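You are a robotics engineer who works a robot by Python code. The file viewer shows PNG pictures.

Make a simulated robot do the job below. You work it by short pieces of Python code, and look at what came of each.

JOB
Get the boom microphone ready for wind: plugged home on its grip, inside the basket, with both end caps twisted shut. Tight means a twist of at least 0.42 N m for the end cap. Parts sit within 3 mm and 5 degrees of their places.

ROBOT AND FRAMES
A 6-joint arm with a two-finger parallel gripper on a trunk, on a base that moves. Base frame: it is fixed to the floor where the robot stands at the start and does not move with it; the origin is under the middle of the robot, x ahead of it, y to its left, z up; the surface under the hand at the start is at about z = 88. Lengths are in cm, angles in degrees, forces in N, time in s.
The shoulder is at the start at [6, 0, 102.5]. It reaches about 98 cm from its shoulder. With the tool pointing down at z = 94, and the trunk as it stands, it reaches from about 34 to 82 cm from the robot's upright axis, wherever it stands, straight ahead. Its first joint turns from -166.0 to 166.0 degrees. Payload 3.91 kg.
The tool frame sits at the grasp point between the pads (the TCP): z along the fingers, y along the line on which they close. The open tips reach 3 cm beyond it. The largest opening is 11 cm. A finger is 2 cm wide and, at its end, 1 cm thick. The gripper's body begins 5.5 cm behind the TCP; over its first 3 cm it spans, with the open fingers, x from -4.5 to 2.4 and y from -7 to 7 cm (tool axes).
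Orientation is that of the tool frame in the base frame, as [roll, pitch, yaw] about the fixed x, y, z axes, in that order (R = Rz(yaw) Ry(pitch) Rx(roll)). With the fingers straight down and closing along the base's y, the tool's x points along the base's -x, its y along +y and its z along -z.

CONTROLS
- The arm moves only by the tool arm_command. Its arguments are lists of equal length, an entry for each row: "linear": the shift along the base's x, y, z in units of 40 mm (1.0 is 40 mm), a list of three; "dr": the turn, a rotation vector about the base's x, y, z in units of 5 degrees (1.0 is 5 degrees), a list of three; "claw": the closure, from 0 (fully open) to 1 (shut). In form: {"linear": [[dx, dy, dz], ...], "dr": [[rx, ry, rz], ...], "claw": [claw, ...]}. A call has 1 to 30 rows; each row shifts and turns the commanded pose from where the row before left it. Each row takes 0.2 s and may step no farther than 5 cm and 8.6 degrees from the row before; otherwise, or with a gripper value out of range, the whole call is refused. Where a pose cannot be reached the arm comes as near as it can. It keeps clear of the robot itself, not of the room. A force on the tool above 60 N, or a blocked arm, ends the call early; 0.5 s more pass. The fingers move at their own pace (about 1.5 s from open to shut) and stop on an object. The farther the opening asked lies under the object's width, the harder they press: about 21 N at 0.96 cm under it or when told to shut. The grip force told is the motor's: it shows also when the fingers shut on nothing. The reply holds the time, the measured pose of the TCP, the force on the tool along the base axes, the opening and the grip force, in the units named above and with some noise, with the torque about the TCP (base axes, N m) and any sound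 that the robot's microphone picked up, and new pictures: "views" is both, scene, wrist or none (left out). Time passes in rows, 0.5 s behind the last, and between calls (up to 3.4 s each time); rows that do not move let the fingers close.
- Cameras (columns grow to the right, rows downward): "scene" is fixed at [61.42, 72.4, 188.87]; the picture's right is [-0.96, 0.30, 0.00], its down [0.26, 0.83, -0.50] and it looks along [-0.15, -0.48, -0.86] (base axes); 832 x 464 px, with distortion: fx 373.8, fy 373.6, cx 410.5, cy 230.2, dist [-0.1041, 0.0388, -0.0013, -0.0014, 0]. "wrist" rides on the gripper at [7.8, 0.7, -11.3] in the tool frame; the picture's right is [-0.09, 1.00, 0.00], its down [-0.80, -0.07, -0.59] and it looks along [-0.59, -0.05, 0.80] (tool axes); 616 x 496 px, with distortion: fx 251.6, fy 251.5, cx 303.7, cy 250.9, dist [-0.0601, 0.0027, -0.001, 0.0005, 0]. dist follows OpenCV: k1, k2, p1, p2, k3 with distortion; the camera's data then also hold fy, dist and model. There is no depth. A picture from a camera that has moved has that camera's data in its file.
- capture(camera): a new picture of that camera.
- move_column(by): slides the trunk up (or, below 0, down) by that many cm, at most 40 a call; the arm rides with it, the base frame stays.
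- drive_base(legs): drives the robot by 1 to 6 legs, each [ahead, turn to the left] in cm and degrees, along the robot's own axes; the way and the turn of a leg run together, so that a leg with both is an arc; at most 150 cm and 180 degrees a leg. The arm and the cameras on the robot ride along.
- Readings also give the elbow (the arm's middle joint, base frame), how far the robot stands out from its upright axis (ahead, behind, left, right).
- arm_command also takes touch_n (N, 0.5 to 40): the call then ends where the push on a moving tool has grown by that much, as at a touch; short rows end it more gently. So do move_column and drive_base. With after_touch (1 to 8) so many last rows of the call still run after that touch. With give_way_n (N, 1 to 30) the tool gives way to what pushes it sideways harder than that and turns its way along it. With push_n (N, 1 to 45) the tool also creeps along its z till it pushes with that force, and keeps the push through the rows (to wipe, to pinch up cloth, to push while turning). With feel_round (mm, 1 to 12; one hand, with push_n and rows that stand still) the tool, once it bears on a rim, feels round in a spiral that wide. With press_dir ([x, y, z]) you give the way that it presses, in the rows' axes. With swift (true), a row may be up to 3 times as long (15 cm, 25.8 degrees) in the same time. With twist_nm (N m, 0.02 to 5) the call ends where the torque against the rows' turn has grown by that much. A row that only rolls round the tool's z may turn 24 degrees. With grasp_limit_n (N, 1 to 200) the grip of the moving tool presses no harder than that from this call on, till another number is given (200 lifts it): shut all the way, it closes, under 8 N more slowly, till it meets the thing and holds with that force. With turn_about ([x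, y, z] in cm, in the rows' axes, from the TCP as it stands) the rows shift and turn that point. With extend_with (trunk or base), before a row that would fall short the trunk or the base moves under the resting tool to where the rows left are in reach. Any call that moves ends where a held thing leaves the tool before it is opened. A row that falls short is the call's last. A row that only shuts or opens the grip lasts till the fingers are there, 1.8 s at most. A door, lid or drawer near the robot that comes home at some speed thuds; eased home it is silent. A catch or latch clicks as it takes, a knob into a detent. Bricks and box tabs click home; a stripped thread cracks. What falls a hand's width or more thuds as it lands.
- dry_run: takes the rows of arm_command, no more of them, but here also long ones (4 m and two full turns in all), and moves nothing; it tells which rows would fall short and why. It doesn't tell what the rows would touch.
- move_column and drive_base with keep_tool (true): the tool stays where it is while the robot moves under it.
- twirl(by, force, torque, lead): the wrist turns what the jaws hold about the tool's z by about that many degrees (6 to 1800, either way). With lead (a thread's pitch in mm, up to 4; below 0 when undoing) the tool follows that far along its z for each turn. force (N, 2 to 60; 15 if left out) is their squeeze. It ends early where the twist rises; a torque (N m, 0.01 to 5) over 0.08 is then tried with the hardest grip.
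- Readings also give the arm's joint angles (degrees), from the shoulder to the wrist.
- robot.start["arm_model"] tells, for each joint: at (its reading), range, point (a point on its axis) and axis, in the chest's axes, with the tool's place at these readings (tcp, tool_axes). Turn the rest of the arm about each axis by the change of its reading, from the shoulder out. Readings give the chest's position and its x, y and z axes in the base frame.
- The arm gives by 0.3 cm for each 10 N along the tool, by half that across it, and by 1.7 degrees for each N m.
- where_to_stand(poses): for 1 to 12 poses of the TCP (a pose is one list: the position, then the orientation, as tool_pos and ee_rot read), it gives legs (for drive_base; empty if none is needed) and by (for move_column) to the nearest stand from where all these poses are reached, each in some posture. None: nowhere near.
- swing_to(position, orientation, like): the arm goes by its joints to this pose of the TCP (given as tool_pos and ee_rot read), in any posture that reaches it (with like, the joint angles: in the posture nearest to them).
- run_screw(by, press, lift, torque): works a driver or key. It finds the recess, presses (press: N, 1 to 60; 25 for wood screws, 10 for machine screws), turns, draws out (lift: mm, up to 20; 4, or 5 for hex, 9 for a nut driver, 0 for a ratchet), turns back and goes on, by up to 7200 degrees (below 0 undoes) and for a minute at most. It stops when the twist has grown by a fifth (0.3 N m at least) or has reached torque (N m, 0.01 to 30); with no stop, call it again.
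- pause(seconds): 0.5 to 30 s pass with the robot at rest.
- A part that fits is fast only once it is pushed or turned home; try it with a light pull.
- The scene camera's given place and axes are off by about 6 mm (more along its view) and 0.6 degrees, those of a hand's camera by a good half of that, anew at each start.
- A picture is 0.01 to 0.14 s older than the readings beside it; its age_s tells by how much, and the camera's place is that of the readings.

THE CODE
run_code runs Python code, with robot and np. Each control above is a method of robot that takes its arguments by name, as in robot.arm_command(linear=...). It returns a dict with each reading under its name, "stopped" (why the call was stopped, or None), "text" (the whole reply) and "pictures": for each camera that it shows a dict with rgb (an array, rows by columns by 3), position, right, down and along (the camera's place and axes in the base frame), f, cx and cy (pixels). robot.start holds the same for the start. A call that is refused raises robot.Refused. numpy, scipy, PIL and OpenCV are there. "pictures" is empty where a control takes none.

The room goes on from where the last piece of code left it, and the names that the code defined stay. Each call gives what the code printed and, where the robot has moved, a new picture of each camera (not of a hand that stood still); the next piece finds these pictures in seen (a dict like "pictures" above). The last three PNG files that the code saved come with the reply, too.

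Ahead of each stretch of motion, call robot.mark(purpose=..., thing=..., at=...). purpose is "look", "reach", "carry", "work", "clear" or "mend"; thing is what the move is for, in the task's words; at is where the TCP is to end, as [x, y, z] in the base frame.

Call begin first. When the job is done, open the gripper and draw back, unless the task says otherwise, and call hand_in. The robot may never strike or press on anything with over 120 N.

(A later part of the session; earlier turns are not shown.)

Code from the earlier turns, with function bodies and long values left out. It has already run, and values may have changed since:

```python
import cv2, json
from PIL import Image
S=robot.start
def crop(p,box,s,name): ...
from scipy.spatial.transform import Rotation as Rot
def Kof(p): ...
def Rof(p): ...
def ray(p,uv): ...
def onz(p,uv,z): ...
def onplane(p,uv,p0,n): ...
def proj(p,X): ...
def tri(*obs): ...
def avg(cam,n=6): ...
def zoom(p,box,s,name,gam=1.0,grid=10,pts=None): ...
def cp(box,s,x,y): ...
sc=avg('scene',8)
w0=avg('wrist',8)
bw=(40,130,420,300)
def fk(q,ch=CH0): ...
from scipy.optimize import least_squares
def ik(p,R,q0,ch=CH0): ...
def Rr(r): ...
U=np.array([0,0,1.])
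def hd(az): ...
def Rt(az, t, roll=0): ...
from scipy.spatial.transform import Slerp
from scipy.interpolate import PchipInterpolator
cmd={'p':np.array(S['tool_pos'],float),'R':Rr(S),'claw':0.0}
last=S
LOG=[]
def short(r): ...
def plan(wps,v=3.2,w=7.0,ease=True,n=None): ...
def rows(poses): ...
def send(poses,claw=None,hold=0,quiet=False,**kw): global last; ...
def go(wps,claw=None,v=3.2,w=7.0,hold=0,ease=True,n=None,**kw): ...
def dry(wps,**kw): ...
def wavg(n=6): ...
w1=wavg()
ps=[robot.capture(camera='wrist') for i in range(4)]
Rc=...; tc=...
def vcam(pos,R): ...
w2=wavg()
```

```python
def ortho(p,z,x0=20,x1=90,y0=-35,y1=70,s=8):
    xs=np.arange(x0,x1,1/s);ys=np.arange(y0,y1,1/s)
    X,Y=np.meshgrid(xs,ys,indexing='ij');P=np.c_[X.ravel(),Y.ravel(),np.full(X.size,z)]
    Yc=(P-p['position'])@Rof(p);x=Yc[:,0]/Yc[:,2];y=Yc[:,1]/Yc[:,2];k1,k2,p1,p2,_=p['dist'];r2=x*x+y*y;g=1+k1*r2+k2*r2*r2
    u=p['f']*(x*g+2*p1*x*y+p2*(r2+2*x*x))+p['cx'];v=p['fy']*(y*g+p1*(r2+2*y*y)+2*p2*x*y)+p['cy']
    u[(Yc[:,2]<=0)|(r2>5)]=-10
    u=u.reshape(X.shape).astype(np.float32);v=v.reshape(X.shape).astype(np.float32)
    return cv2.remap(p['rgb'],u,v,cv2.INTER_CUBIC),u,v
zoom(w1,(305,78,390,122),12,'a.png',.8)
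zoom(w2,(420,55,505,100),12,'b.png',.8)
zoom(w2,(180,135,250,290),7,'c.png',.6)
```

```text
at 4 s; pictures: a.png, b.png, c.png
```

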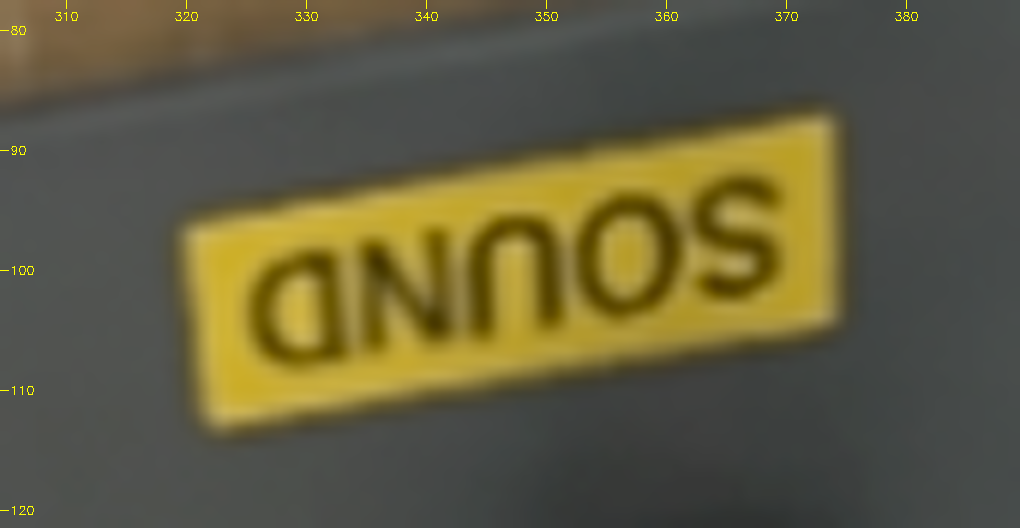

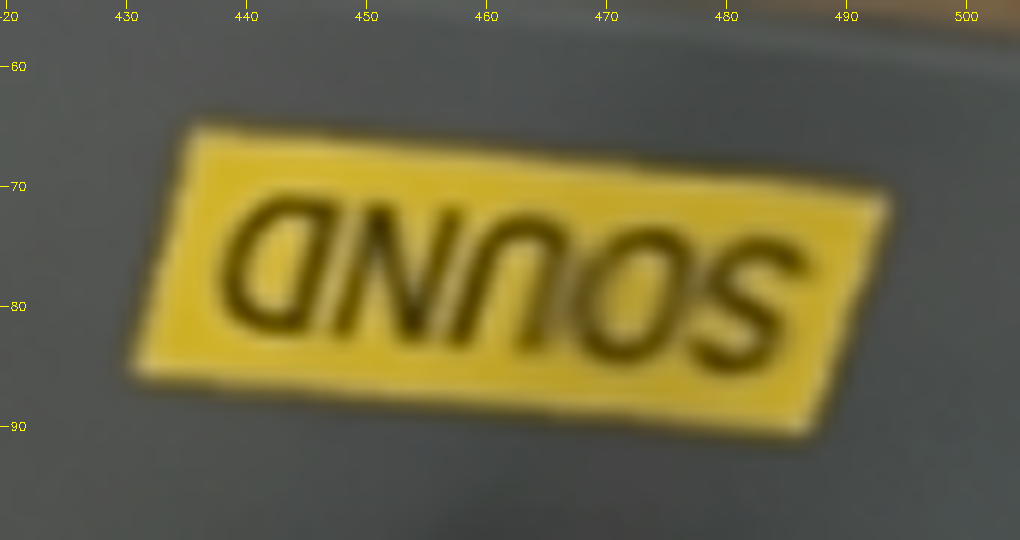

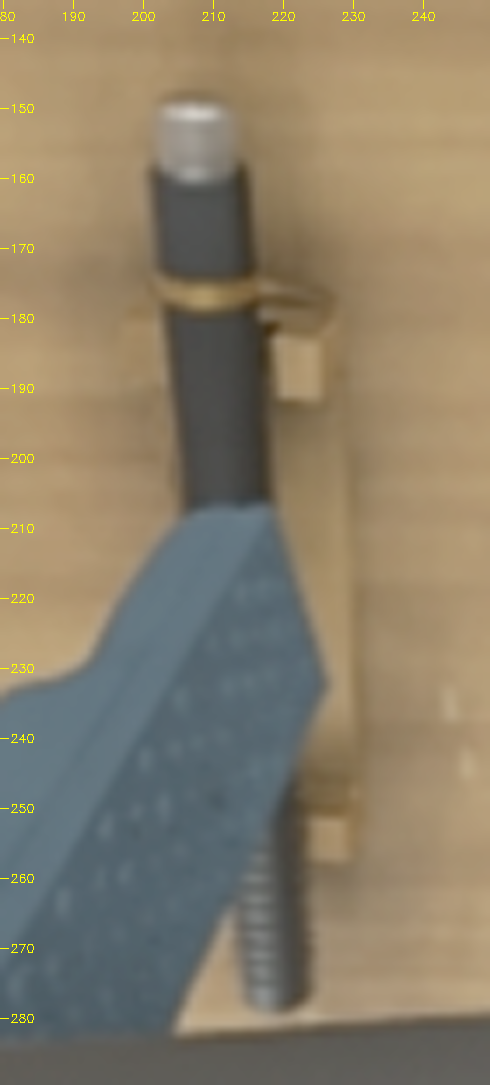

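```python
b1=(305,78);b2=(420,55);b0=(200,140)
for a,b,c in zip([(270,244),(530,186),(551,265),(298,323)],[(180,226),(835,110),(838,325),(205,433)],[(190,124),(892,194),(810,436),(128,376)]):
    print(tri((w0,cp(b0,7,*a)),(w1,cp(b1,12,*b)),(w2,cp(b2,12,*c))), tri((w1,cp(b1,12,*b)),(w2,cp(b2,12,*c))))
print('plug end',tri((w2,(207.3,151.5)),(w1,(164.5,201.0)),(w0,cp(bw,4,408,463))))
print('mic tip',tri((w2,(218.8,275)),(sc,(311.8,206.7))), onz(w2,(218.8,275),89.5))
print('rail tip',tri((w1,(246.3,176.3)),(w2,(378,128))),tri((w1,(250.3,190.5)),(w2,(375,148.5))))
print('ring1',tri((w1,(282.5,187)),(w2,(444,151))),'ring2',tri((w1,(377,173.5)),(w2,(551.5,158)),(w0,(251,241.5))))
print('socket',tri((w1,(437.8,166)),(w2,(609,163.5))))
```

```text
(array([36.02, 23.34, 89.07]), array([0.05, 0.07, 0.12])) (array([36.  , 23.31, 89.12]), array([0.1, 0.1]))
(array([35.13, 30.47, 89.05]), array([0.08, 0.04, 0.11])) (array([35.09, 30.48, 88.99]), array([0.07, 0.07]))
(array([37.24, 30.71, 89.12]), array([0.1 , 0.04, 0.14])) (array([37.2 , 30.73, 89.03]), array([0.09, 0.09]))
(array([38.15, 23.6 , 89.18]), array([0.13, 0.04, 0.17])) (array([38.09, 23.59, 89.09]), array([0.1, 0.1]))
plug end (array([49.64, -2.33, 89.65]), array([0.12, 0.19, 0.06]))
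mic tip (array([72.27, -2.  , 88.16]), array([0.24, 0.24])) [71.22 -1.81 89.5 ]
rail tip (array([ 41.95,  15.02, 101.98]), array([0.09, 0.09])) (array([ 43.47,  15.23, 102.11]), array([0.09, 0.09]))
ring1 (array([ 42.04,  19.05, 105.31]), array([0.03, 0.03])) ring2 (array([ 40.95,  27.65, 105.06]), array([0.17, 0.08, 0.25]))
socket (array([ 40.43,  33.06, 105.16]), array([0.1, 0.1]))
at 4 s; pictures: none, as the robot has not moved
```

```python
robot.mark(purpose='reach',thing='microphone',at=[69,-1.9,91])
r=go([((61,1.5,104),Rt(186,12))])
w3=wavg();zoom(w3,(200,30,400,290),4,'a.png',.6)
```

```text
stopped: None | t=6.3 tool_pos=[60.81, 1.34, 104.06] ee_rot=[179.9, -12.1, -174.0] wrist_force=[-0.6, 0.1, -0.3] moment=[-0.02, -0.05, 0.04] finger_gap=10.99 gripper_force=0.1 joint angles=[-1.7, 30.5, 0.0, 82.4, -0.8, 79.3, -4.0] chest position=[0.06, 0.12, 102.53]
   > joints allow a turn about the tool's z of: [170.0, -160.0]
at 6 s; pictures: scene, wrist, a.png
```

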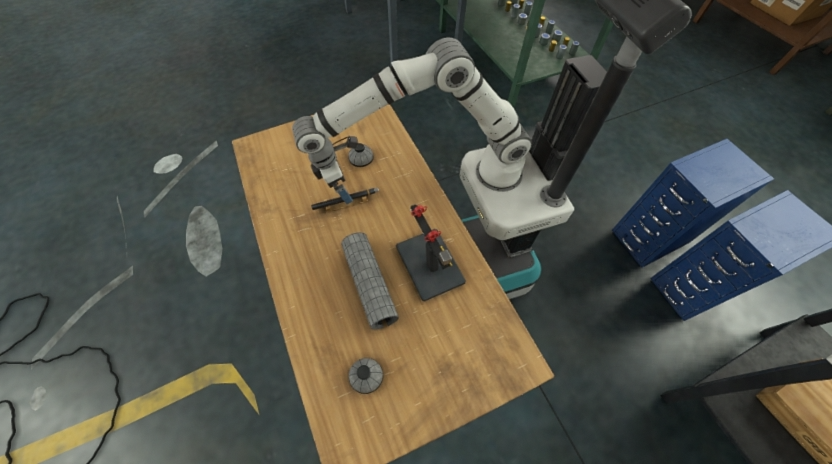

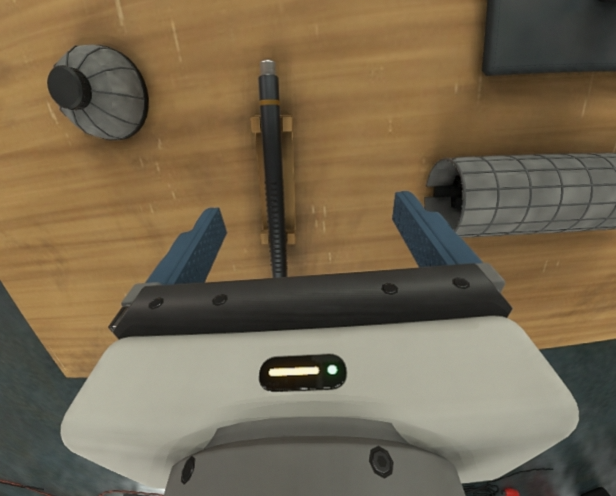

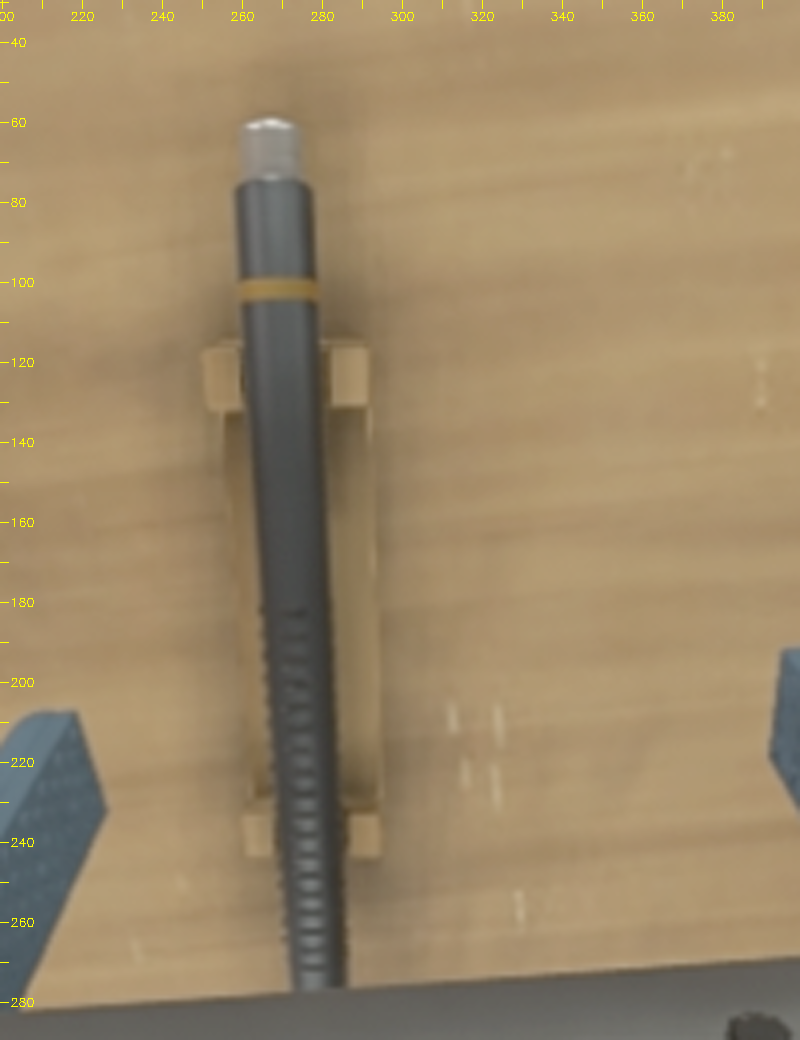

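```python
from scipy.ndimage import gaussian_filter, binary_erosion, map_coordinates
def woodmask(p):
    a=gaussian_filter(p['rgb'].astype(float),(1,1,0));R_,G_,B_=a[...,0],a[...,1],a[...,2]
    m=(R_>95)&(R_>1.13*G_)&(R_<1.55*G_)&(G_>1.15*B_)
    return binary_erosion(m,iterations=2)
OX,OY,OS=(20,100),(-45,80),6
def ortho_g(p,z,blur):
    im,u,v=ortho(p,z,OX[0],OX[1],OY[0],OY[1],OS)
    m=cv2.remap(woodmask(p).astype(np.uint8),u,v,cv2.INTER_NEAREST)>0
    g=np.log(im.astype(float).mean(2)+5)
    def nb(s): return gaussian_filter(g*m,s)/(gaussian_filter(m*1.,s)+1e-6)
    X,Y=np.meshgrid(np.arange(OX[0],OX[1],1/OS),np.arange(OY[0],OY[1],1/OS),indexing='ij')
    # cradle etc. are not on the plane
    m&=~((X>49)&(X<74)&(Y>-8)&(Y<3))
    return ((nb(blur)-nb(blur+3.5))*m).astype(np.float32),m
def match(pa,pb,z,srch=8,blur=1.2,H=15):
    A,ma=ortho_g(pa,z,blur);B,mb=ortho_g(pb,z,blur);out=[]
    for i in range(H+srch+2,A.shape[0]-H-srch-2,H+4):
        for j in range(H+srch+2,A.shape[1]-H-srch-2,H+4):
            if not ma[i-H:i+H+1,j-H:j+H+1].all() or not mb[i-H-2:i+H+3,j-H-2:j+H+3].all(): continue
            T=A[i-H:i+H+1,j-H:j+H+1];c=cv2.matchTemplate(B[i-H-srch:i+H+srch+1,j-H-srch:j+H+srch+1],T,cv2.TM_CCOEFF_NORMED)
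            a,b=np.unravel_index(c.argmax(),c.shape)
            if c.max()<.75 or min(a,b)==0 or max(a,b)==2*srch: continue
            g=np.array([c[a+1,b]-c[a-1,b],c[a,b+1]-c[a,b-1]])/2
            hxy=(c[a+1,b+1]+c[a-1,b-1]-c[a+1,b-1]-c[a-1,b+1])/4
            Hs=-np.array([[c[a+1,b]+c[a-1,b]-2*c[a,b],hxy],[hxy,c[a,b+1]+c[a,b-1]-2*c[a,b]]])
            if np.linalg.eigvalsh(Hs)[0]<=0.004: continue
            d=np.array([a-srch,b-srch])+np.linalg.solve(Hs,g)
            Pa=np.array([OX[0]+i/OS,OY[0]+j/OS,z]);Pb=Pa+np.r_[d/OS,0]
            W=np.linalg.cholesky(Hs/(1.02-c.max())).T*OS*2.0
            out.append((proj(pa,Pa)[0],proj(pb,Pb)[0],W))
    return out
def nrm(p,uv):
    n=cv2.undistortPointsIter(np.array(uv,float).reshape(-1,1,2),Kof(p),np.array(p['dist'],float),None,None,(3,50,1e-9))[:,0]
    return np.c_[n,np.ones(len(n))]
# nominal hand-eye, from the given camera data against the tool readings
V={'w0':w0,'w1':w1,'w2':w2,'w3':w3}
for k,p in V.items(): print(k,p['tR'].T@(p['position']-p['tp']),Rot.from_matrix(p['tR'].T@Rof(p)).as_euler('zyx',degrees=True))
for r,k in zip([S]+LOG,V): 
    a,B=fk(r['joint angles'],np.array(r['chest position']));print(a-r['tool_pos'],np.degrees(Rot.from_matrix(B@Rr(r).T).as_rotvec()))
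for a,b in [('w0','w1'),('w1','w2'),('w2','w3'),('w1','w3')]:
    M=match(V[a],V[b],88.);print(a,b,len(M),np.median([onz(V[b],m[1],88)-onz(V[a],m[0],88) for m in M],0))
M=match(w1,sc,88.,srch=18,blur=2.);print(len(M),np.median([onz(sc,m[1],88)-onz(w1,m[0],88) for m in M],0))
```

```text
w0 [  7.98   0.68 -11.13] [ 96.32 -36.33   3.62]
w1 [  7.76   0.67 -11.35] [ 96.13 -36.26   3.47]
w2 [  7.79   0.79 -11.18] [ 96.27 -36.31   3.75]
w3 [  7.74   0.84 -11.17] [ 96.46 -36.24   3.78]
[-0.17  0.02  0.02] [ 0.02  0.05 -0.  ]
[ 0.08 -0.    0.04] [0.13 0.06 0.07]
[ 0.01  0.07 -0.05] [-0.02 -0.01 -0.01]
[0.01 0.12 0.08] [-0.    0.12 -0.06]
w0 w1 92 [ 0.11 -0.3   0.  ]
w1 w2 79 [-0.11 -0.22  0.  ]
w2 w3 44 [0.14 0.08 0.  ]
w1 w3 31 [ 0.02 -0.08  0.  ]
112 [1.06 1.44 0.  ]
at 6 s; pictures: none, as the robot has not moved
```

```python
for r,k in zip([S]+LOG,V): V[k]['rd']=r
def rv(x): return Rot.from_rotvec(x).as_matrix()
def meanR(Ms): return Rot.from_matrix(np.array(Ms)).mean().as_matrix()
TC0=np.array([7.8,0.72,-11.26]);RC0=meanR([p['tR'].T@Rof(p) for p in V.values()])
def toolest(p):
    r=p['rd'];a,B=fk(r['joint angles'],np.array(r['chest position']))
    Rc_=Rof(p)@RC0.T;R=meanR([Rr(r),B,Rc_]) ;return (np.array(r['tool_pos'])+a+p['position']-R@TC0)/3,R
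def mk(p,pos,R):
    q=dict(p);q['position']=pos;q['right'],q['down'],q['along']=R.T;return q
HE=np.zeros(6);DV={};DS=np.zeros(6);ZT=88.
def camof(k,he=None,dv=None,ds=None):
    he=HE if he is None else he
    if k.startswith('s'):
        ds=DS if ds is None else ds
        return sc['position']+ds[:3],rv(ds[3:])@Rof(sc)
    p=V[k];dv=DV.get(k,np.zeros(6)) if dv is None else dv
    if 'T' not in p: p['T']=toolest(p)
    t,R=p['T'];t=t+dv[:3];R=rv(dv[3:])@R
    return t+R@(TC0+he[:3]),R@rv(he[3:])@RC0
def C(k): return mk(sc if k=='sc' else V[k],*camof(k))
def SC(p): return mk(p,*camof('sc'))
def Tof(k):
    camof(k);t,R=V[k]['T'];dv=DV.get(k,np.zeros(6));return t+dv[:3],rv(dv[3:])@R
MT={}
def addm(a,b,**kw):
    M=match(C(a),C(b),ZT,**kw)
    if len(M)>=3: MT[a,b]=(nrm(C(a),[m[0] for m in M]),nrm(C(b),[m[1] for m in M]),np.array([m[2] for m in M]))
    return len(M)
EXTRA=[]
def ba(verbose=True):
    global HE,DS,ZT
    ks=sorted({k for ab in MT for k in ab if k!='sc'})
    def f(x):
        he,ds,z=x[:6],x[6:12],x[12];cs={k:camof(k,he,x[13+6*i:19+6*i]) for i,k in enumerate(ks)};cs['sc']=camof('sc',ds=ds);res=[]
        for (a,b),(na,nb,W) in MT.items():
            P=[]
            for k,n in((a,na),(b,nb)):
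                o,R=cs[k];d=n@R.T;P.append(o[:2]+d[:,:2]*((z-o[2])/d[:,2])[:,None])
            e=np.einsum('nij,nj->ni',W,P[0]-P[1]).ravel()*(.5 if 'sc' in(a,b) else 1)
            res.append(e/(1+e*e/4)**.25)
        res+=[he[:3]/.3,he[3:]/np.radians(.35),ds[:3]/.9,ds[3:]/np.radians(.6),[(z-88)/1.]]
        for i in range(len(ks)): res+=[x[13+6*i:16+6*i]/.05,x[16+6*i:19+6*i]/np.radians(.07)]
        for g in EXTRA: res.append(g(he,cs))
        return np.concatenate(res)
    x0=np.r_[HE,DS,ZT,np.concatenate([DV.get(k,np.zeros(6)) for k in ks])]
    s=least_squares(f,x0,x_scale=np.r_[[1,1,1,.01,.01,.01]*2,1,[1,1,1,.01,.01,.01]*len(ks)]);x=s.x
    HE,DS,ZT=x[:6],x[6:12],x[12]
    for i,k in enumerate(ks): DV[k]=x[13+6*i:19+6*i]
    sd=np.sqrt(np.diag(np.linalg.inv(s.jac.T@s.jac)))
    if verbose:
        print('rms',np.sqrt(np.mean(s.fun**2)),'HE',HE[:3],np.degrees(HE[3:]),'sd',sd[:3],np.degrees(sd[3:6]),'\nDS',DS[:3],np.degrees(DS[3:]),'ZT',ZT,sd[12])
        for k in ks: print(k,DV[k][:3],np.degrees(DV[k][3:]))
for it in range(2):
    print([addm(a,b) for a,b in [('w0','w1'),('w1','w2'),('w2','w3'),('w1','w3'),('w0','w2'),('w0','w3')]],[addm(a,'sc',srch=18 if it==0 else 6,blur=2.) for a in('w0','w1','w2','w3')])
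    ba(it==1)
zoom(w3,(195,195,240,245),16,'a.png',.6);zoom(w3,(380,180,425,230),16,'b.png',.6)
```

```text
[95, 78, 45, 32, 51, 24] [105, 115, 96, 44]
[102, 88, 48, 30, 51, 22] [108, 121, 98, 46]
rms 0.22102195997394639 HE [-0.13 -0.01 -0.03] [ 0.06 -0.12  0.32] sd [0.17 0.23 0.23] [0.04 0.05 0.11] 
DS [-0.63 -0.91 -0.27] [-0.3  -0.01 -0.12] ZT 87.73632336787675 0.2167619687364556
w0 [-0.01 -0.    0.04] [ 0.02 -0.01 -0.01]
w1 [ 0.   -0.01 -0.04] [-0.02  0.03  0.05]
w2 [ 0.01  0.03 -0.01] [ 0.02 -0.08  0.01]
w3 [ 0.   -0.01  0.02] [-0.02  0.06 -0.07]
at 6 s; pictures: a.png, b.png
```

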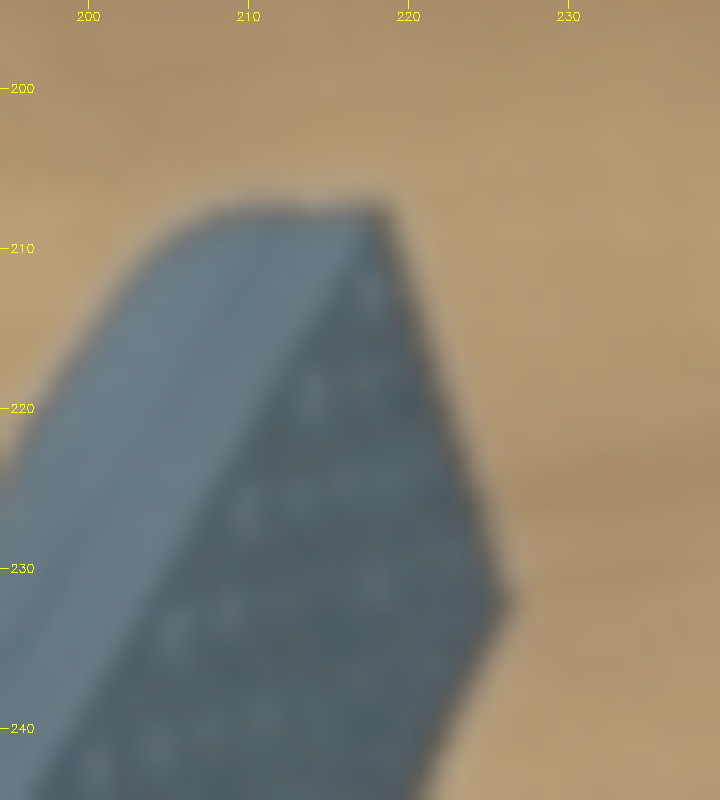

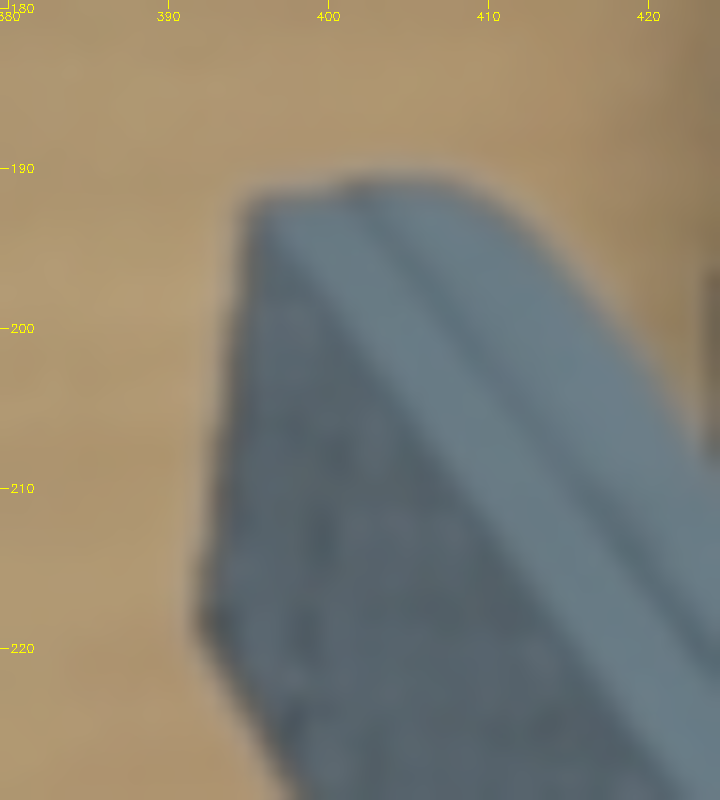

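```python
def toolcam(p=None,he=None):
    he=HE if he is None else he
    return mk(w1 if p is None else p,TC0+he[:3],rv(he[3:])@RC0)
FC=[((218.7,207.2),1,-1),((226.6,232.2),-1,-1),((394.9,191.7),1,1),((391.7,218.7),-1,1)]
for uv,sx,sy in FC: print(onplane(toolcam(),uv,(0,sy*5.495,0),(0,1,0)))
zoom(w2,(415,108,470,188),12,'a.png',.7);zoom(w2,(515,118,616,195),11,'b.png',.7)
```

```text
[ 0.82 -5.5   3.47]
[-1.1  -5.5   3.45]
[1.27 5.5  2.52]
[-0.53  5.5   2.5 ]
at 6 s; pictures: a.png, b.png
```

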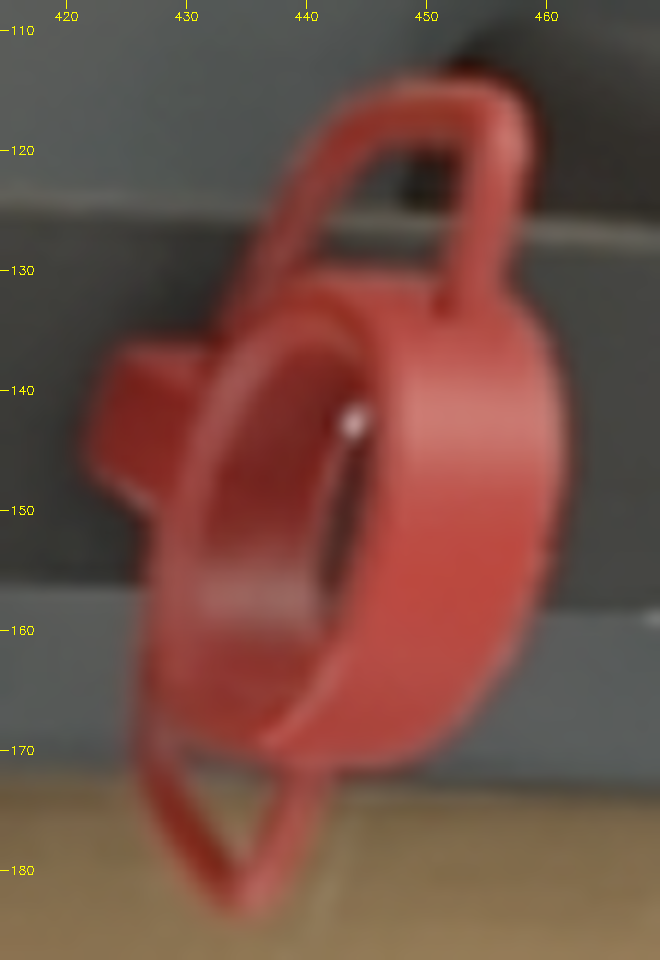

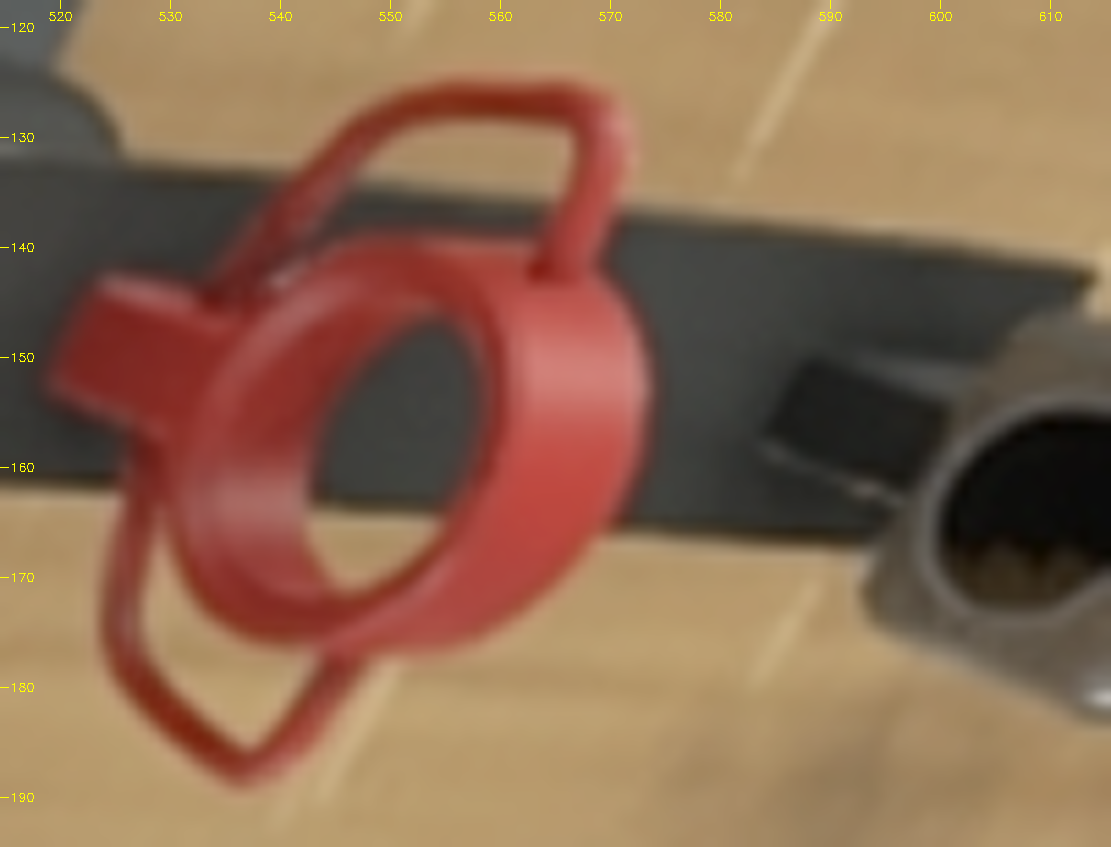

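```python
def fing(he,cs):
    c=toolcam(he=he);P=[(sx*.93,sy*5.495,2.98) for uv,sx,sy in FC]
    return ((proj(c,P)-np.array([f[0] for f in FC]))/.6).ravel()
EXTRA[:]=[fing];ba();print(fing(HE,None)*.6)
def frame(az):
    a=hd(az);return a,np.cross(a,U)   # along, and to its right (+x for az 97)
def circ(c,az,r,n=120):
    a,b=frame(az);t=np.linspace(0,2*np.pi,n,endpoint=False);return c+r*(np.outer(np.cos(t),b)+np.outer(np.sin(t),U))
from scipy.spatial import ConvexHull
def hulld(p,P,pts):
    eq=ConvexHull(proj(p,P)).equations;return (np.array(pts)@eq[:,:2].T+eq[:,2]).max(1)
def snap(p,pt,nv,feat,L=2.5):
    t=np.arange(-L,L+.01,.1);xy=np.array(pt)[None]+t[:,None]*nv
    v=map_coordinates(feat,[xy[:,1],xy[:,0]],order=3,mode='nearest');lo,hi=v[-4:].mean(),v[:4].mean()
    if abs(hi-lo)<1e-6: return None,0
    g=np.abs(np.gradient(v));w_=np.clip(g-.3*g.max(),0,None)
    return np.array(pt)+nv*(w_@t/w_.sum()),abs(hi-lo)
# hand-picked outline points of the rings (hull of the two rim circles)
R1={'w2':[cp((415,108),12,*q) for q in[(540,325),(562,385),(569,450),(563,520),(548,590),(520,660),(480,720),(430,758),(370,769),(300,768),(350,268),(400,272),(160,480),(150,560)]],
    'w1':[cp((240,150),13,*q) for q in[(458,380),(462,460),(475,560),(497,640),(520,690),(560,706),(665,690),(679,630),(672,530),(660,420),(645,340),(610,300),(475,330)]]}
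R2={'w2':[cp((515,118),11,*q) for q in[(625,295),(648,345),(654,400),(640,470),(605,540),(560,595),(500,640),(430,657),(280,648),(215,620),(175,560),(168,470),(410,230),(470,236),(360,236),(190,390)]],
    'w1':[cp((355,125),9,*q) for q in[(252,315),(275,370),(287,450),(282,530),(265,575),(230,584),(160,586),(135,540),(120,470),(160,312)]]}
HO={'w2':[cp((515,118),11,*q) for q in[(435,319),(390,338),(345,392),(315,460),(306,530),(322,580)]]}
SO={'w2':[cp((515,118),11,*q) for q in[(1080,408),(1020,420),(965,462),(939,525),(950,575),(1000,605),(1050,600),(1100,570)]],
    'w1':[cp((355,125),9,*q) for q in[(748,301),(725,335),(719,375),(728,425),(748,446),(772,420),(780,375),(772,325)]]}
def fitgrip():
    def f(x):
        c=np.array(x[:3]);az,d2,ds,ro,h,ri,rs=x[3:];a=hd(az);res=[]
        for D,cc in((R1,c),(R2,c+a*d2)):
            for k,pts in D.items(): res.append(hulld(C(k),np.r_[circ(cc-a*h,az,ro),circ(cc+a*h,az,ro)],pts))
        for k,pts in HO.items(): res.append(hulld(C(k),circ(c+a*(d2+h),az,ri),pts))
        for k,pts in SO.items(): res.append(hulld(C(k),circ(c+a*ds,az,rs),pts))
        return np.concatenate(res)
    s=least_squares(f,[42,19,105.2,97,8.6,14,1.4,.5,1,.8],diff_step=1e-5);print(s.x,np.sqrt(np.mean(s.fun**2)));return s.x
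G=fitgrip()
for n,a,b in [('rail tipL',(246.3,176.3),(378,128)),('rail tipR',(250.3,190.5),(375,148.5)),('taper L',(256,170.3),(396,123.5)),('taper R',(261.5,192.7),(389.5,154.3)),('rail end L',(456.8,139),(614,142))]:
    X,e=tri((C('w1'),a),(C('w2'),b));a_,b_=frame(G[3]);print(n,X,e,'rel',np.array([a_,b_,U])@(X-G[:3]))
zoom(w3,(245,50,300,135),12,'a.png',.7);zoom(w2,(195,142,235,200),14,'b.png',.7);zoom(w2,(200,240,240,285),14,'c.png',.7)
```

```text
rms 0.2223528771567392 HE [-0.22 -0.19 -0.08] [ 0.06 -0.12  0.29] sd [0.03 0.03 0.05] [0.04 0.05 0.08] 
DS [-0.54 -1.06 -0.21] [-0.3  -0.01 -0.09] ZT 87.77416566713886 0.07186114761262143
w0 [-0.01  0.    0.03] [ 0.02 -0.01 -0.  ]
w1 [ 0.01 -0.01 -0.05] [-0.01  0.03  0.05]
w2 [-0.01  0.01 -0.01] [ 0.02 -0.08  0.01]
w3 [ 0.   -0.    0.03] [-0.03  0.05 -0.06]
[-0.04  0.04 -0.02 -0.19  0.03  0.27 -0.06 -0.07]
[ 42.45  18.9  105.38  96.91   8.49  13.92   1.35   0.5    1.12   0.68] 0.36561148692503453
rail tipL [ 42.21  14.83 102.17] [0.02 0.02] rel [-4.01 -0.73 -3.21]
rail tipR [ 43.73  15.02 102.3 ] [0.02 0.02] rel [-4.    0.8  -3.07]
taper L [ 41.59  15.99 102.45] [0.03 0.03] rel [-2.78 -1.2  -2.93]
taper R [ 43.91  16.23 102.6 ] [0.01 0.01] rel [-2.82  1.13 -2.78]
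rail end L [ 39.23  35.49 102.5 ] [0.03 0.03] rel [16.85 -1.2  -2.88]
at 6 s; pictures: a.png, b.png, c.png
```

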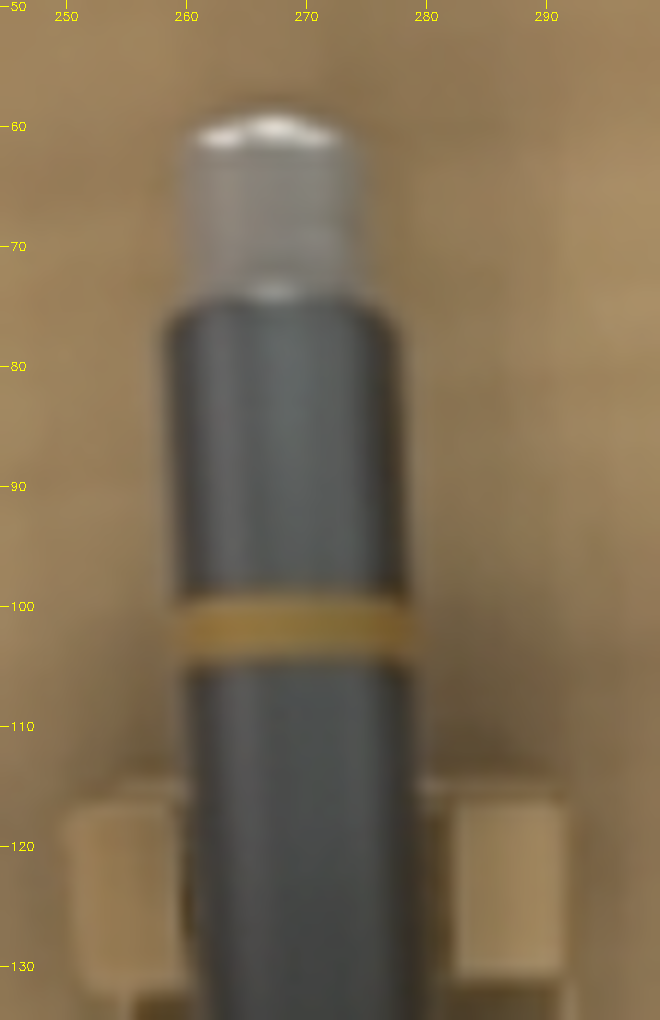

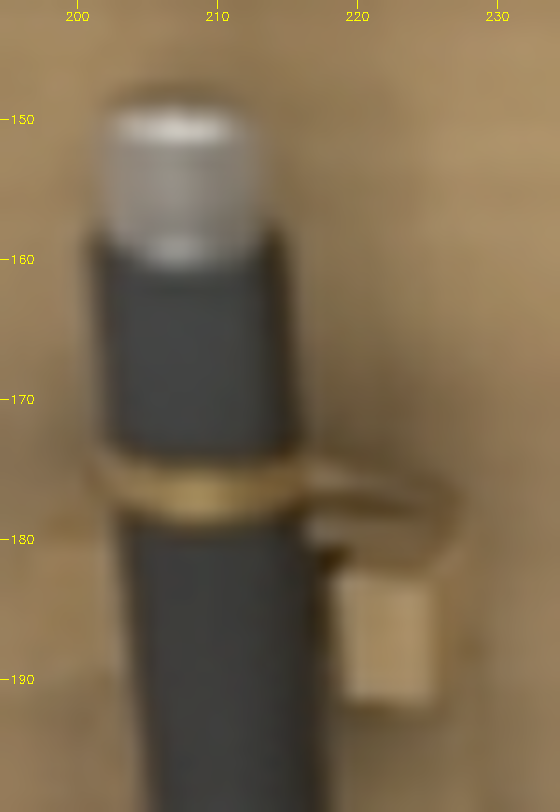

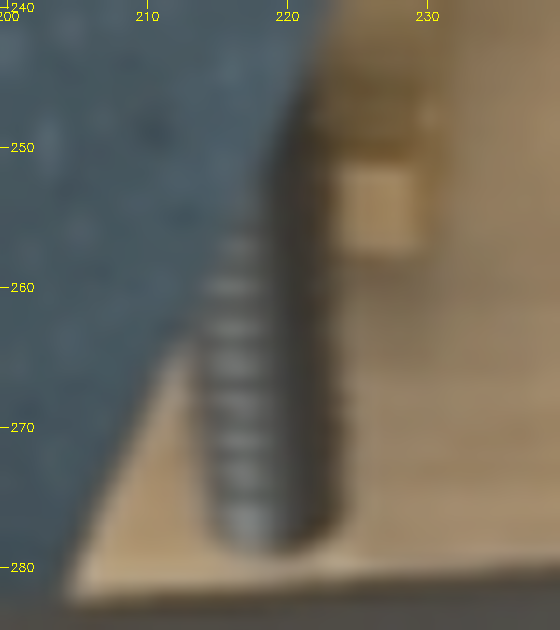

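```python
def cylpts(p,A,B,r,ss):
    A=np.array(A,float);d=(B-A)/np.linalg.norm(B-A);o=p['position'];out=[]
    for s_ in ss:
        c=A+d*s_;e=o-c;e-=d*(e@d);D=np.linalg.norm(e);e/=D;n=np.cross(d,e)
        for sg in(1,-1):
            X=c+r*(e*r/D+sg*n*np.sqrt(1-(r/D)**2));uv=proj(p,[X,X+d*.1,c]);t=uv[1]-uv[0];nv=np.array([t[1],-t[0]])/np.linalg.norm(t)
            if nv@(uv[0]-uv[2])<0: nv=-nv
            out.append((uv[0],nv))
    return out
def lin(p,ch=0): return (p['rgb'][...,ch]/255.)**1.0
def edges(p,A,B,r,ss,L=2.5,feat=None,minc=.12,need=None):
    F=lin(p) if feat is None else feat;E=[];wm=woodmask(p)
    for uv,nv in cylpts(p,A,B,r,ss):
        o=(uv+nv*6).round().astype(int)
        if not(3<uv[0]<p['rgb'].shape[1]-4 and 3<uv[1]<p['rgb'].shape[0]-4 and 0<=o[0]<wm.shape[1] and 0<=o[1]<wm.shape[0]): continue
        if need!='any' and not wm[o[1],o[0]]: continue
        q,c=snap(p,uv,nv,F,L)
        if q is not None and c>minc: E.append(q)
    return np.array(E)
def cylres(p,E,A,d,r):
    D=nrm(p,E)@Rof(p).T;n=np.cross(D,d);n/=np.linalg.norm(n,axis=1)[:,None]
    return np.abs(n@(p['position']-A))-r
print('band',tri((C('w3'),(269,102.7)),(C('w2'),(208.6,175.3))))
A=np.array([51.2,-2.5,91.]);B=np.array([70,-2.1,91.]);rm=.93
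for it in range(3):
    E={k:edges(C(k),A,B,rm,np.arange(.4,18.5,.25),L=4 if it==0 else 2.5) for k in('w3','w2','w1')}
    def f(x): return np.concatenate([cylres(C(k),e,np.array([51.2,x[0],x[1]]),hd(x[2]),x[3]) for k,e in E.items() if len(e)])
    s=least_squares(f,[A[1],A[2],1.2,rm],loss='soft_l1',f_scale=.03);A=np.array([51.2,s.x[0],s.x[1]]);B=A+19*hd(s.x[2]);rm=s.x[3]
    print({k:len(e) for k,e in E.items()},s.x,np.std(s.fun))
dm=hd(s.x[2]);MA,MD=A.copy(),dm.copy()
for k,uv,r_ in [('w3',(267.3,59),.7),('w3',(268,74.5),rm),('w3',(269,99.3),rm),('w3',(269,104.6),rm),('w2',(219,279.3),rm),('w2',(207,148.7),.7)]:
    print(k,uv,'top',onz(C(k),uv,A[2]+r_),'bottom',onz(C(k),uv,A[2]-r_))
print('cradle',tri((C('w3'),(294.5,243.8)),(C('w2'),(229.5,257.5))),tri((C('w3'),(291.5,131)),(C('w2'),(225.6,191.8))))
print('sc ends',onz(C('sc'),(311.6,206.8),A[2]),onz(C('sc'),(378.6,189),A[2]))
```

```text
band (array([52.75, -2.32, 90.43]), array([0.01, 0.01]))
{'w3': 50, 'w2': 31, 'w1': 24} [-2.36 90.2   1.34  0.92] 0.16046251503733105
{'w3': 46, 'w2': 45, 'w1': 25} [-2.31 90.04  1.24  0.99] 0.06720641882617502
{'w3': 54, 'w2': 53, 'w1': 23} [-2.3  90.01  1.24  1.  ] 0.09298855847882614
w3 (267.3, 59) top [49.34 -2.3  90.71] bottom [48.99 -2.5  89.31]
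w3 (268, 74.5) top [50.59 -2.24 91.01] bottom [50.19 -2.53 89.  ]
w3 (269, 99.3) top [52.55 -2.22 91.01] bottom [52.29 -2.5  89.  ]
w3 (269, 104.6) top [52.98 -2.24 91.01] bottom [52.76 -2.52 89.  ]
w2 (219, 279.3) top [71.27 -1.7  91.01] bottom [73.26 -2.33 89.  ]
w2 (207, 148.7) top [49.16 -2.23 90.71] bottom [49.58 -2.68 89.31]
cradle (array([67.21, -0.05, 89.64]), array([0.01, 0.01])) (array([55.16, -0.29, 89.75]), array([0., 0.]))
sc ends [71.42 -2.07 90.01] [49.08 -2.44 90.01]
at 6 s; pictures: none, as the robot has not moved
```

```python
TM=28.;AZM=181.24
Rg=Rt(AZM,TM);cross=np.array([69.5,-2.3+(69.5-51.2)*np.tan(np.radians(1.24)),90.2]);pg=cross-Rg[:,2]*1.25
# offset between the commanded pose that I keep and the arm's true pose
for k in V: 
    t,R=Tof(k);print(k,t)
off=np.mean([Tof(k)[0]-np.array(c) for k,c in(('w0',S['tool_pos']),('w1',(41,21,116)),('w2',(47,10,112)),('w3',(61,1.5,104)))],0)
offR=np.mean([Rot.from_matrix(Tof(k)[1]@c.T).as_rotvec() for k,c in(('w0',Rr(S)),('w1',Rt(183,0)),('w2',Rt(194,0)),('w3',Rt(186,12)))],0)
print(off,np.degrees(offR),pg)
cmd['p']=cmd['p']+off;cmd['R']=rv(offR)@cmd['R']
def snapv(k,n=6):
    p=wavg(n);p['rd']=last;V[k]=p;return p
robot.mark(purpose='reach',thing='microphone',at=pg.tolist())
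r=go([(pg-Rg[:,2]*3.5+U*1.0,Rg)],claw=.55)
w4=snapv('w4');print(cmd['p'],Tof('w4')[0]);zoom(w4,(220,0,400,290),4,'a.png',.6)
```

```text
w0 [ 28.93  36.25 123.71]
w1 [ 40.93  20.96 116.07]
w2 [ 46.81   9.78 111.97]
w3 [ 60.82   1.41 104.08]
[-0.14 -0.09  0.03] [ 0.1   0.06 -0.1 ] [70.09 -1.89 91.3 ]
stopped: None | t=8.2 tool_pos=[71.6, -2.0, 95.35] ee_rot=[179.8, -28.0, -178.5] wrist_force=[0.3, -0.5, 0.4] moment=[0.0, 0.0, 0.03] finger_gap=4.92 gripper_force=0.1 joint angles=[1.3, 66.3, 0.0, 32.0, -1.3, 109.6, -2.9] chest position=[0.05, 0.12, 102.54]
   > joints allow a turn about the tool's z of: [170.0, -170.0]
[71.73 -1.86 95.39] [71.67 -1.89 95.4 ]
at 8 s; pictures: scene, wrist, a.png
```

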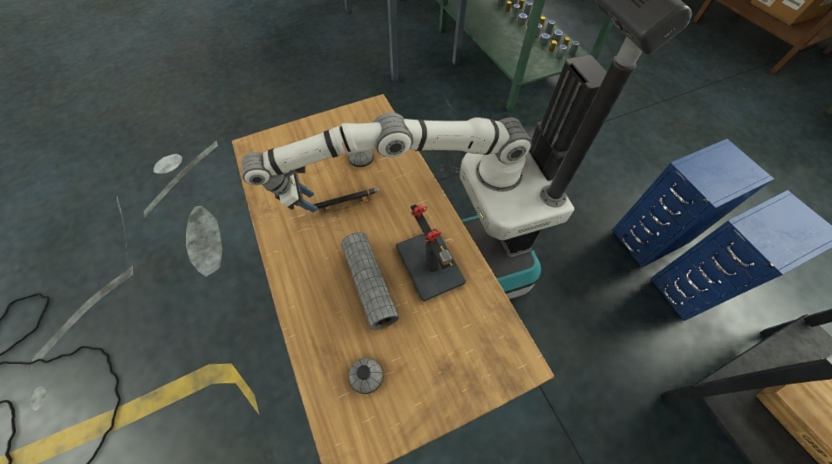

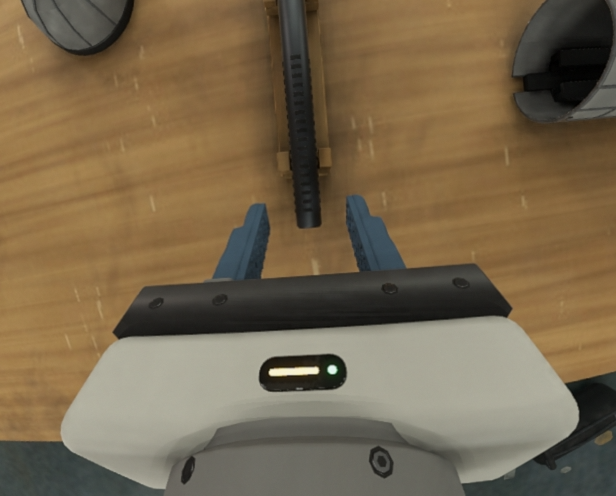

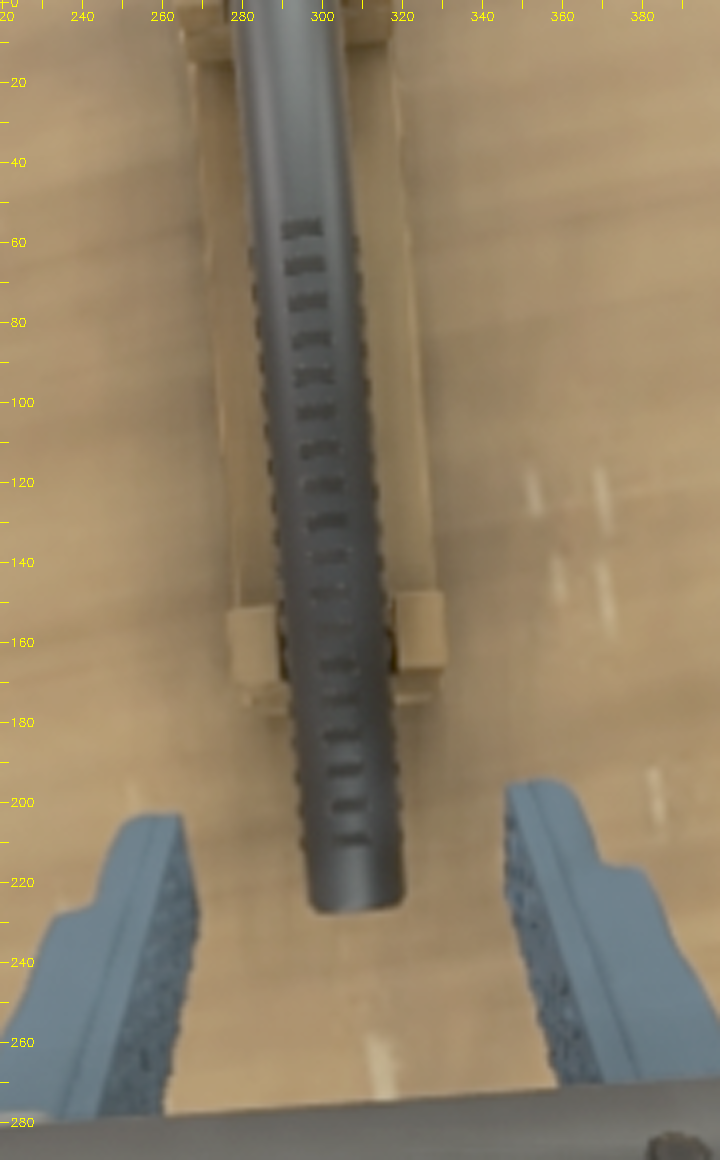

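```python
print([addm(a,'w4') for a in('w1','w2','w3')],addm('w4','sc',blur=2.));ba()
bz=(220,0,400,290)
print('slot1',tri((C('w4'),cp(bz,4,302,228)),(C('w3'),(272.8,182.3))))
print('cradle',tri((C('w4'),cp(bz,4,446,667)),(C('w3'),(294.5,243.8)),(C('w2'),(229.5,257.5))))
print('base end',onz(C('w4'),cp(bz,4,435,700),88.2))
print('tip',onz(C('w4'),cp(bz,4,357,912),90.2), 'slots',[onz(C('w4'),cp(bz,4,*q),91.15) for q in[(302,228),(351,840)]])
A=np.array([51.2,-2.3,90.2]);B=A+19*hd(1.24);rm=.95
for it in range(3):
    E={k:edges(C(k),A,B,rm,np.r_[np.arange(-.3,1.,.1),np.arange(1.9,2.3,.1),np.arange(4.5,9,.2),np.arange(19.3,19.9,.1)],L=2.5,need='any') for k in('w4','w3','w2','w1')}
    E={k:e[np.abs(cylres(C(k),e,A,hd(1.24),rm))<.2] for k,e in E.items() if len(e)}
    def f(x): return np.concatenate([cylres(C(k),e,np.array([51.2,x[0],x[1]]),hd(x[2]),x[3]) for k,e in E.items() if len(e)])
    s=least_squares(f,[A[1],A[2],1.2,rm],loss='soft_l1',f_scale=.02);A=np.array([51.2,s.x[0],s.x[1]]);B=A+19*hd(s.x[2]);rm=s.x[3]
    print({k:len(e) for k,e in E.items()},s.x,np.std(s.fun))
zoom(w4,(500,0,616,135),8,'a.png',.45);zoom(w3,(415,140,616,250),6,'b.png',.5)
```

```text
[16, 32, 16] 35
rms 0.22350990722735342 HE [-0.21 -0.18 -0.1 ] [ 0.07 -0.12  0.36] sd [0.03 0.02 0.05] [0.04 0.04 0.07] 
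DS [-0.54 -1.14 -0.29] [-0.31 -0.   -0.15] ZT 87.84801252683829 0.058003230637812285
w0 [ 0.02 -0.01  0.02] [ 0.03 -0.01  0.  ]
w1 [ 0.01 -0.01 -0.05] [-0.01  0.03  0.06]
w2 [-0.03  0.02 -0.01] [ 0.03 -0.08  0.02]
w3 [-0.06  0.    0.04] [-0.01  0.07 -0.06]
w4 [ 0.06 -0.   -0.01] [-0.04 -0.01 -0.01]
slot1 (array([59.89, -2.13, 91.  ]), array([0.01, 0.01]))
cradle (array([67.06, -0.02, 89.81]), array([0.01, 0.03, 0.02]))
base end [67.4  -0.15 88.2 ]
tip [71.43 -1.89 90.2 ] slots [array([59.97, -2.14, 91.15]), array([70.11, -1.9 , 91.15])]
{'w4': 28, 'w3': 85, 'w2': 71, 'w1': 40} [-2.35 90.17  1.36  0.91] 0.040819788386051464
{'w4': 28, 'w3': 84, 'w2': 68, 'w1': 38} [-2.35 90.17  1.36  0.9 ] 0.03312855157276462
{'w4': 29, 'w3': 84, 'w2': 68, 'w1': 38} [-2.35 90.17  1.36  0.9 ] 0.03307777846897148
at 8 s; pictures: a.png, b.png
```

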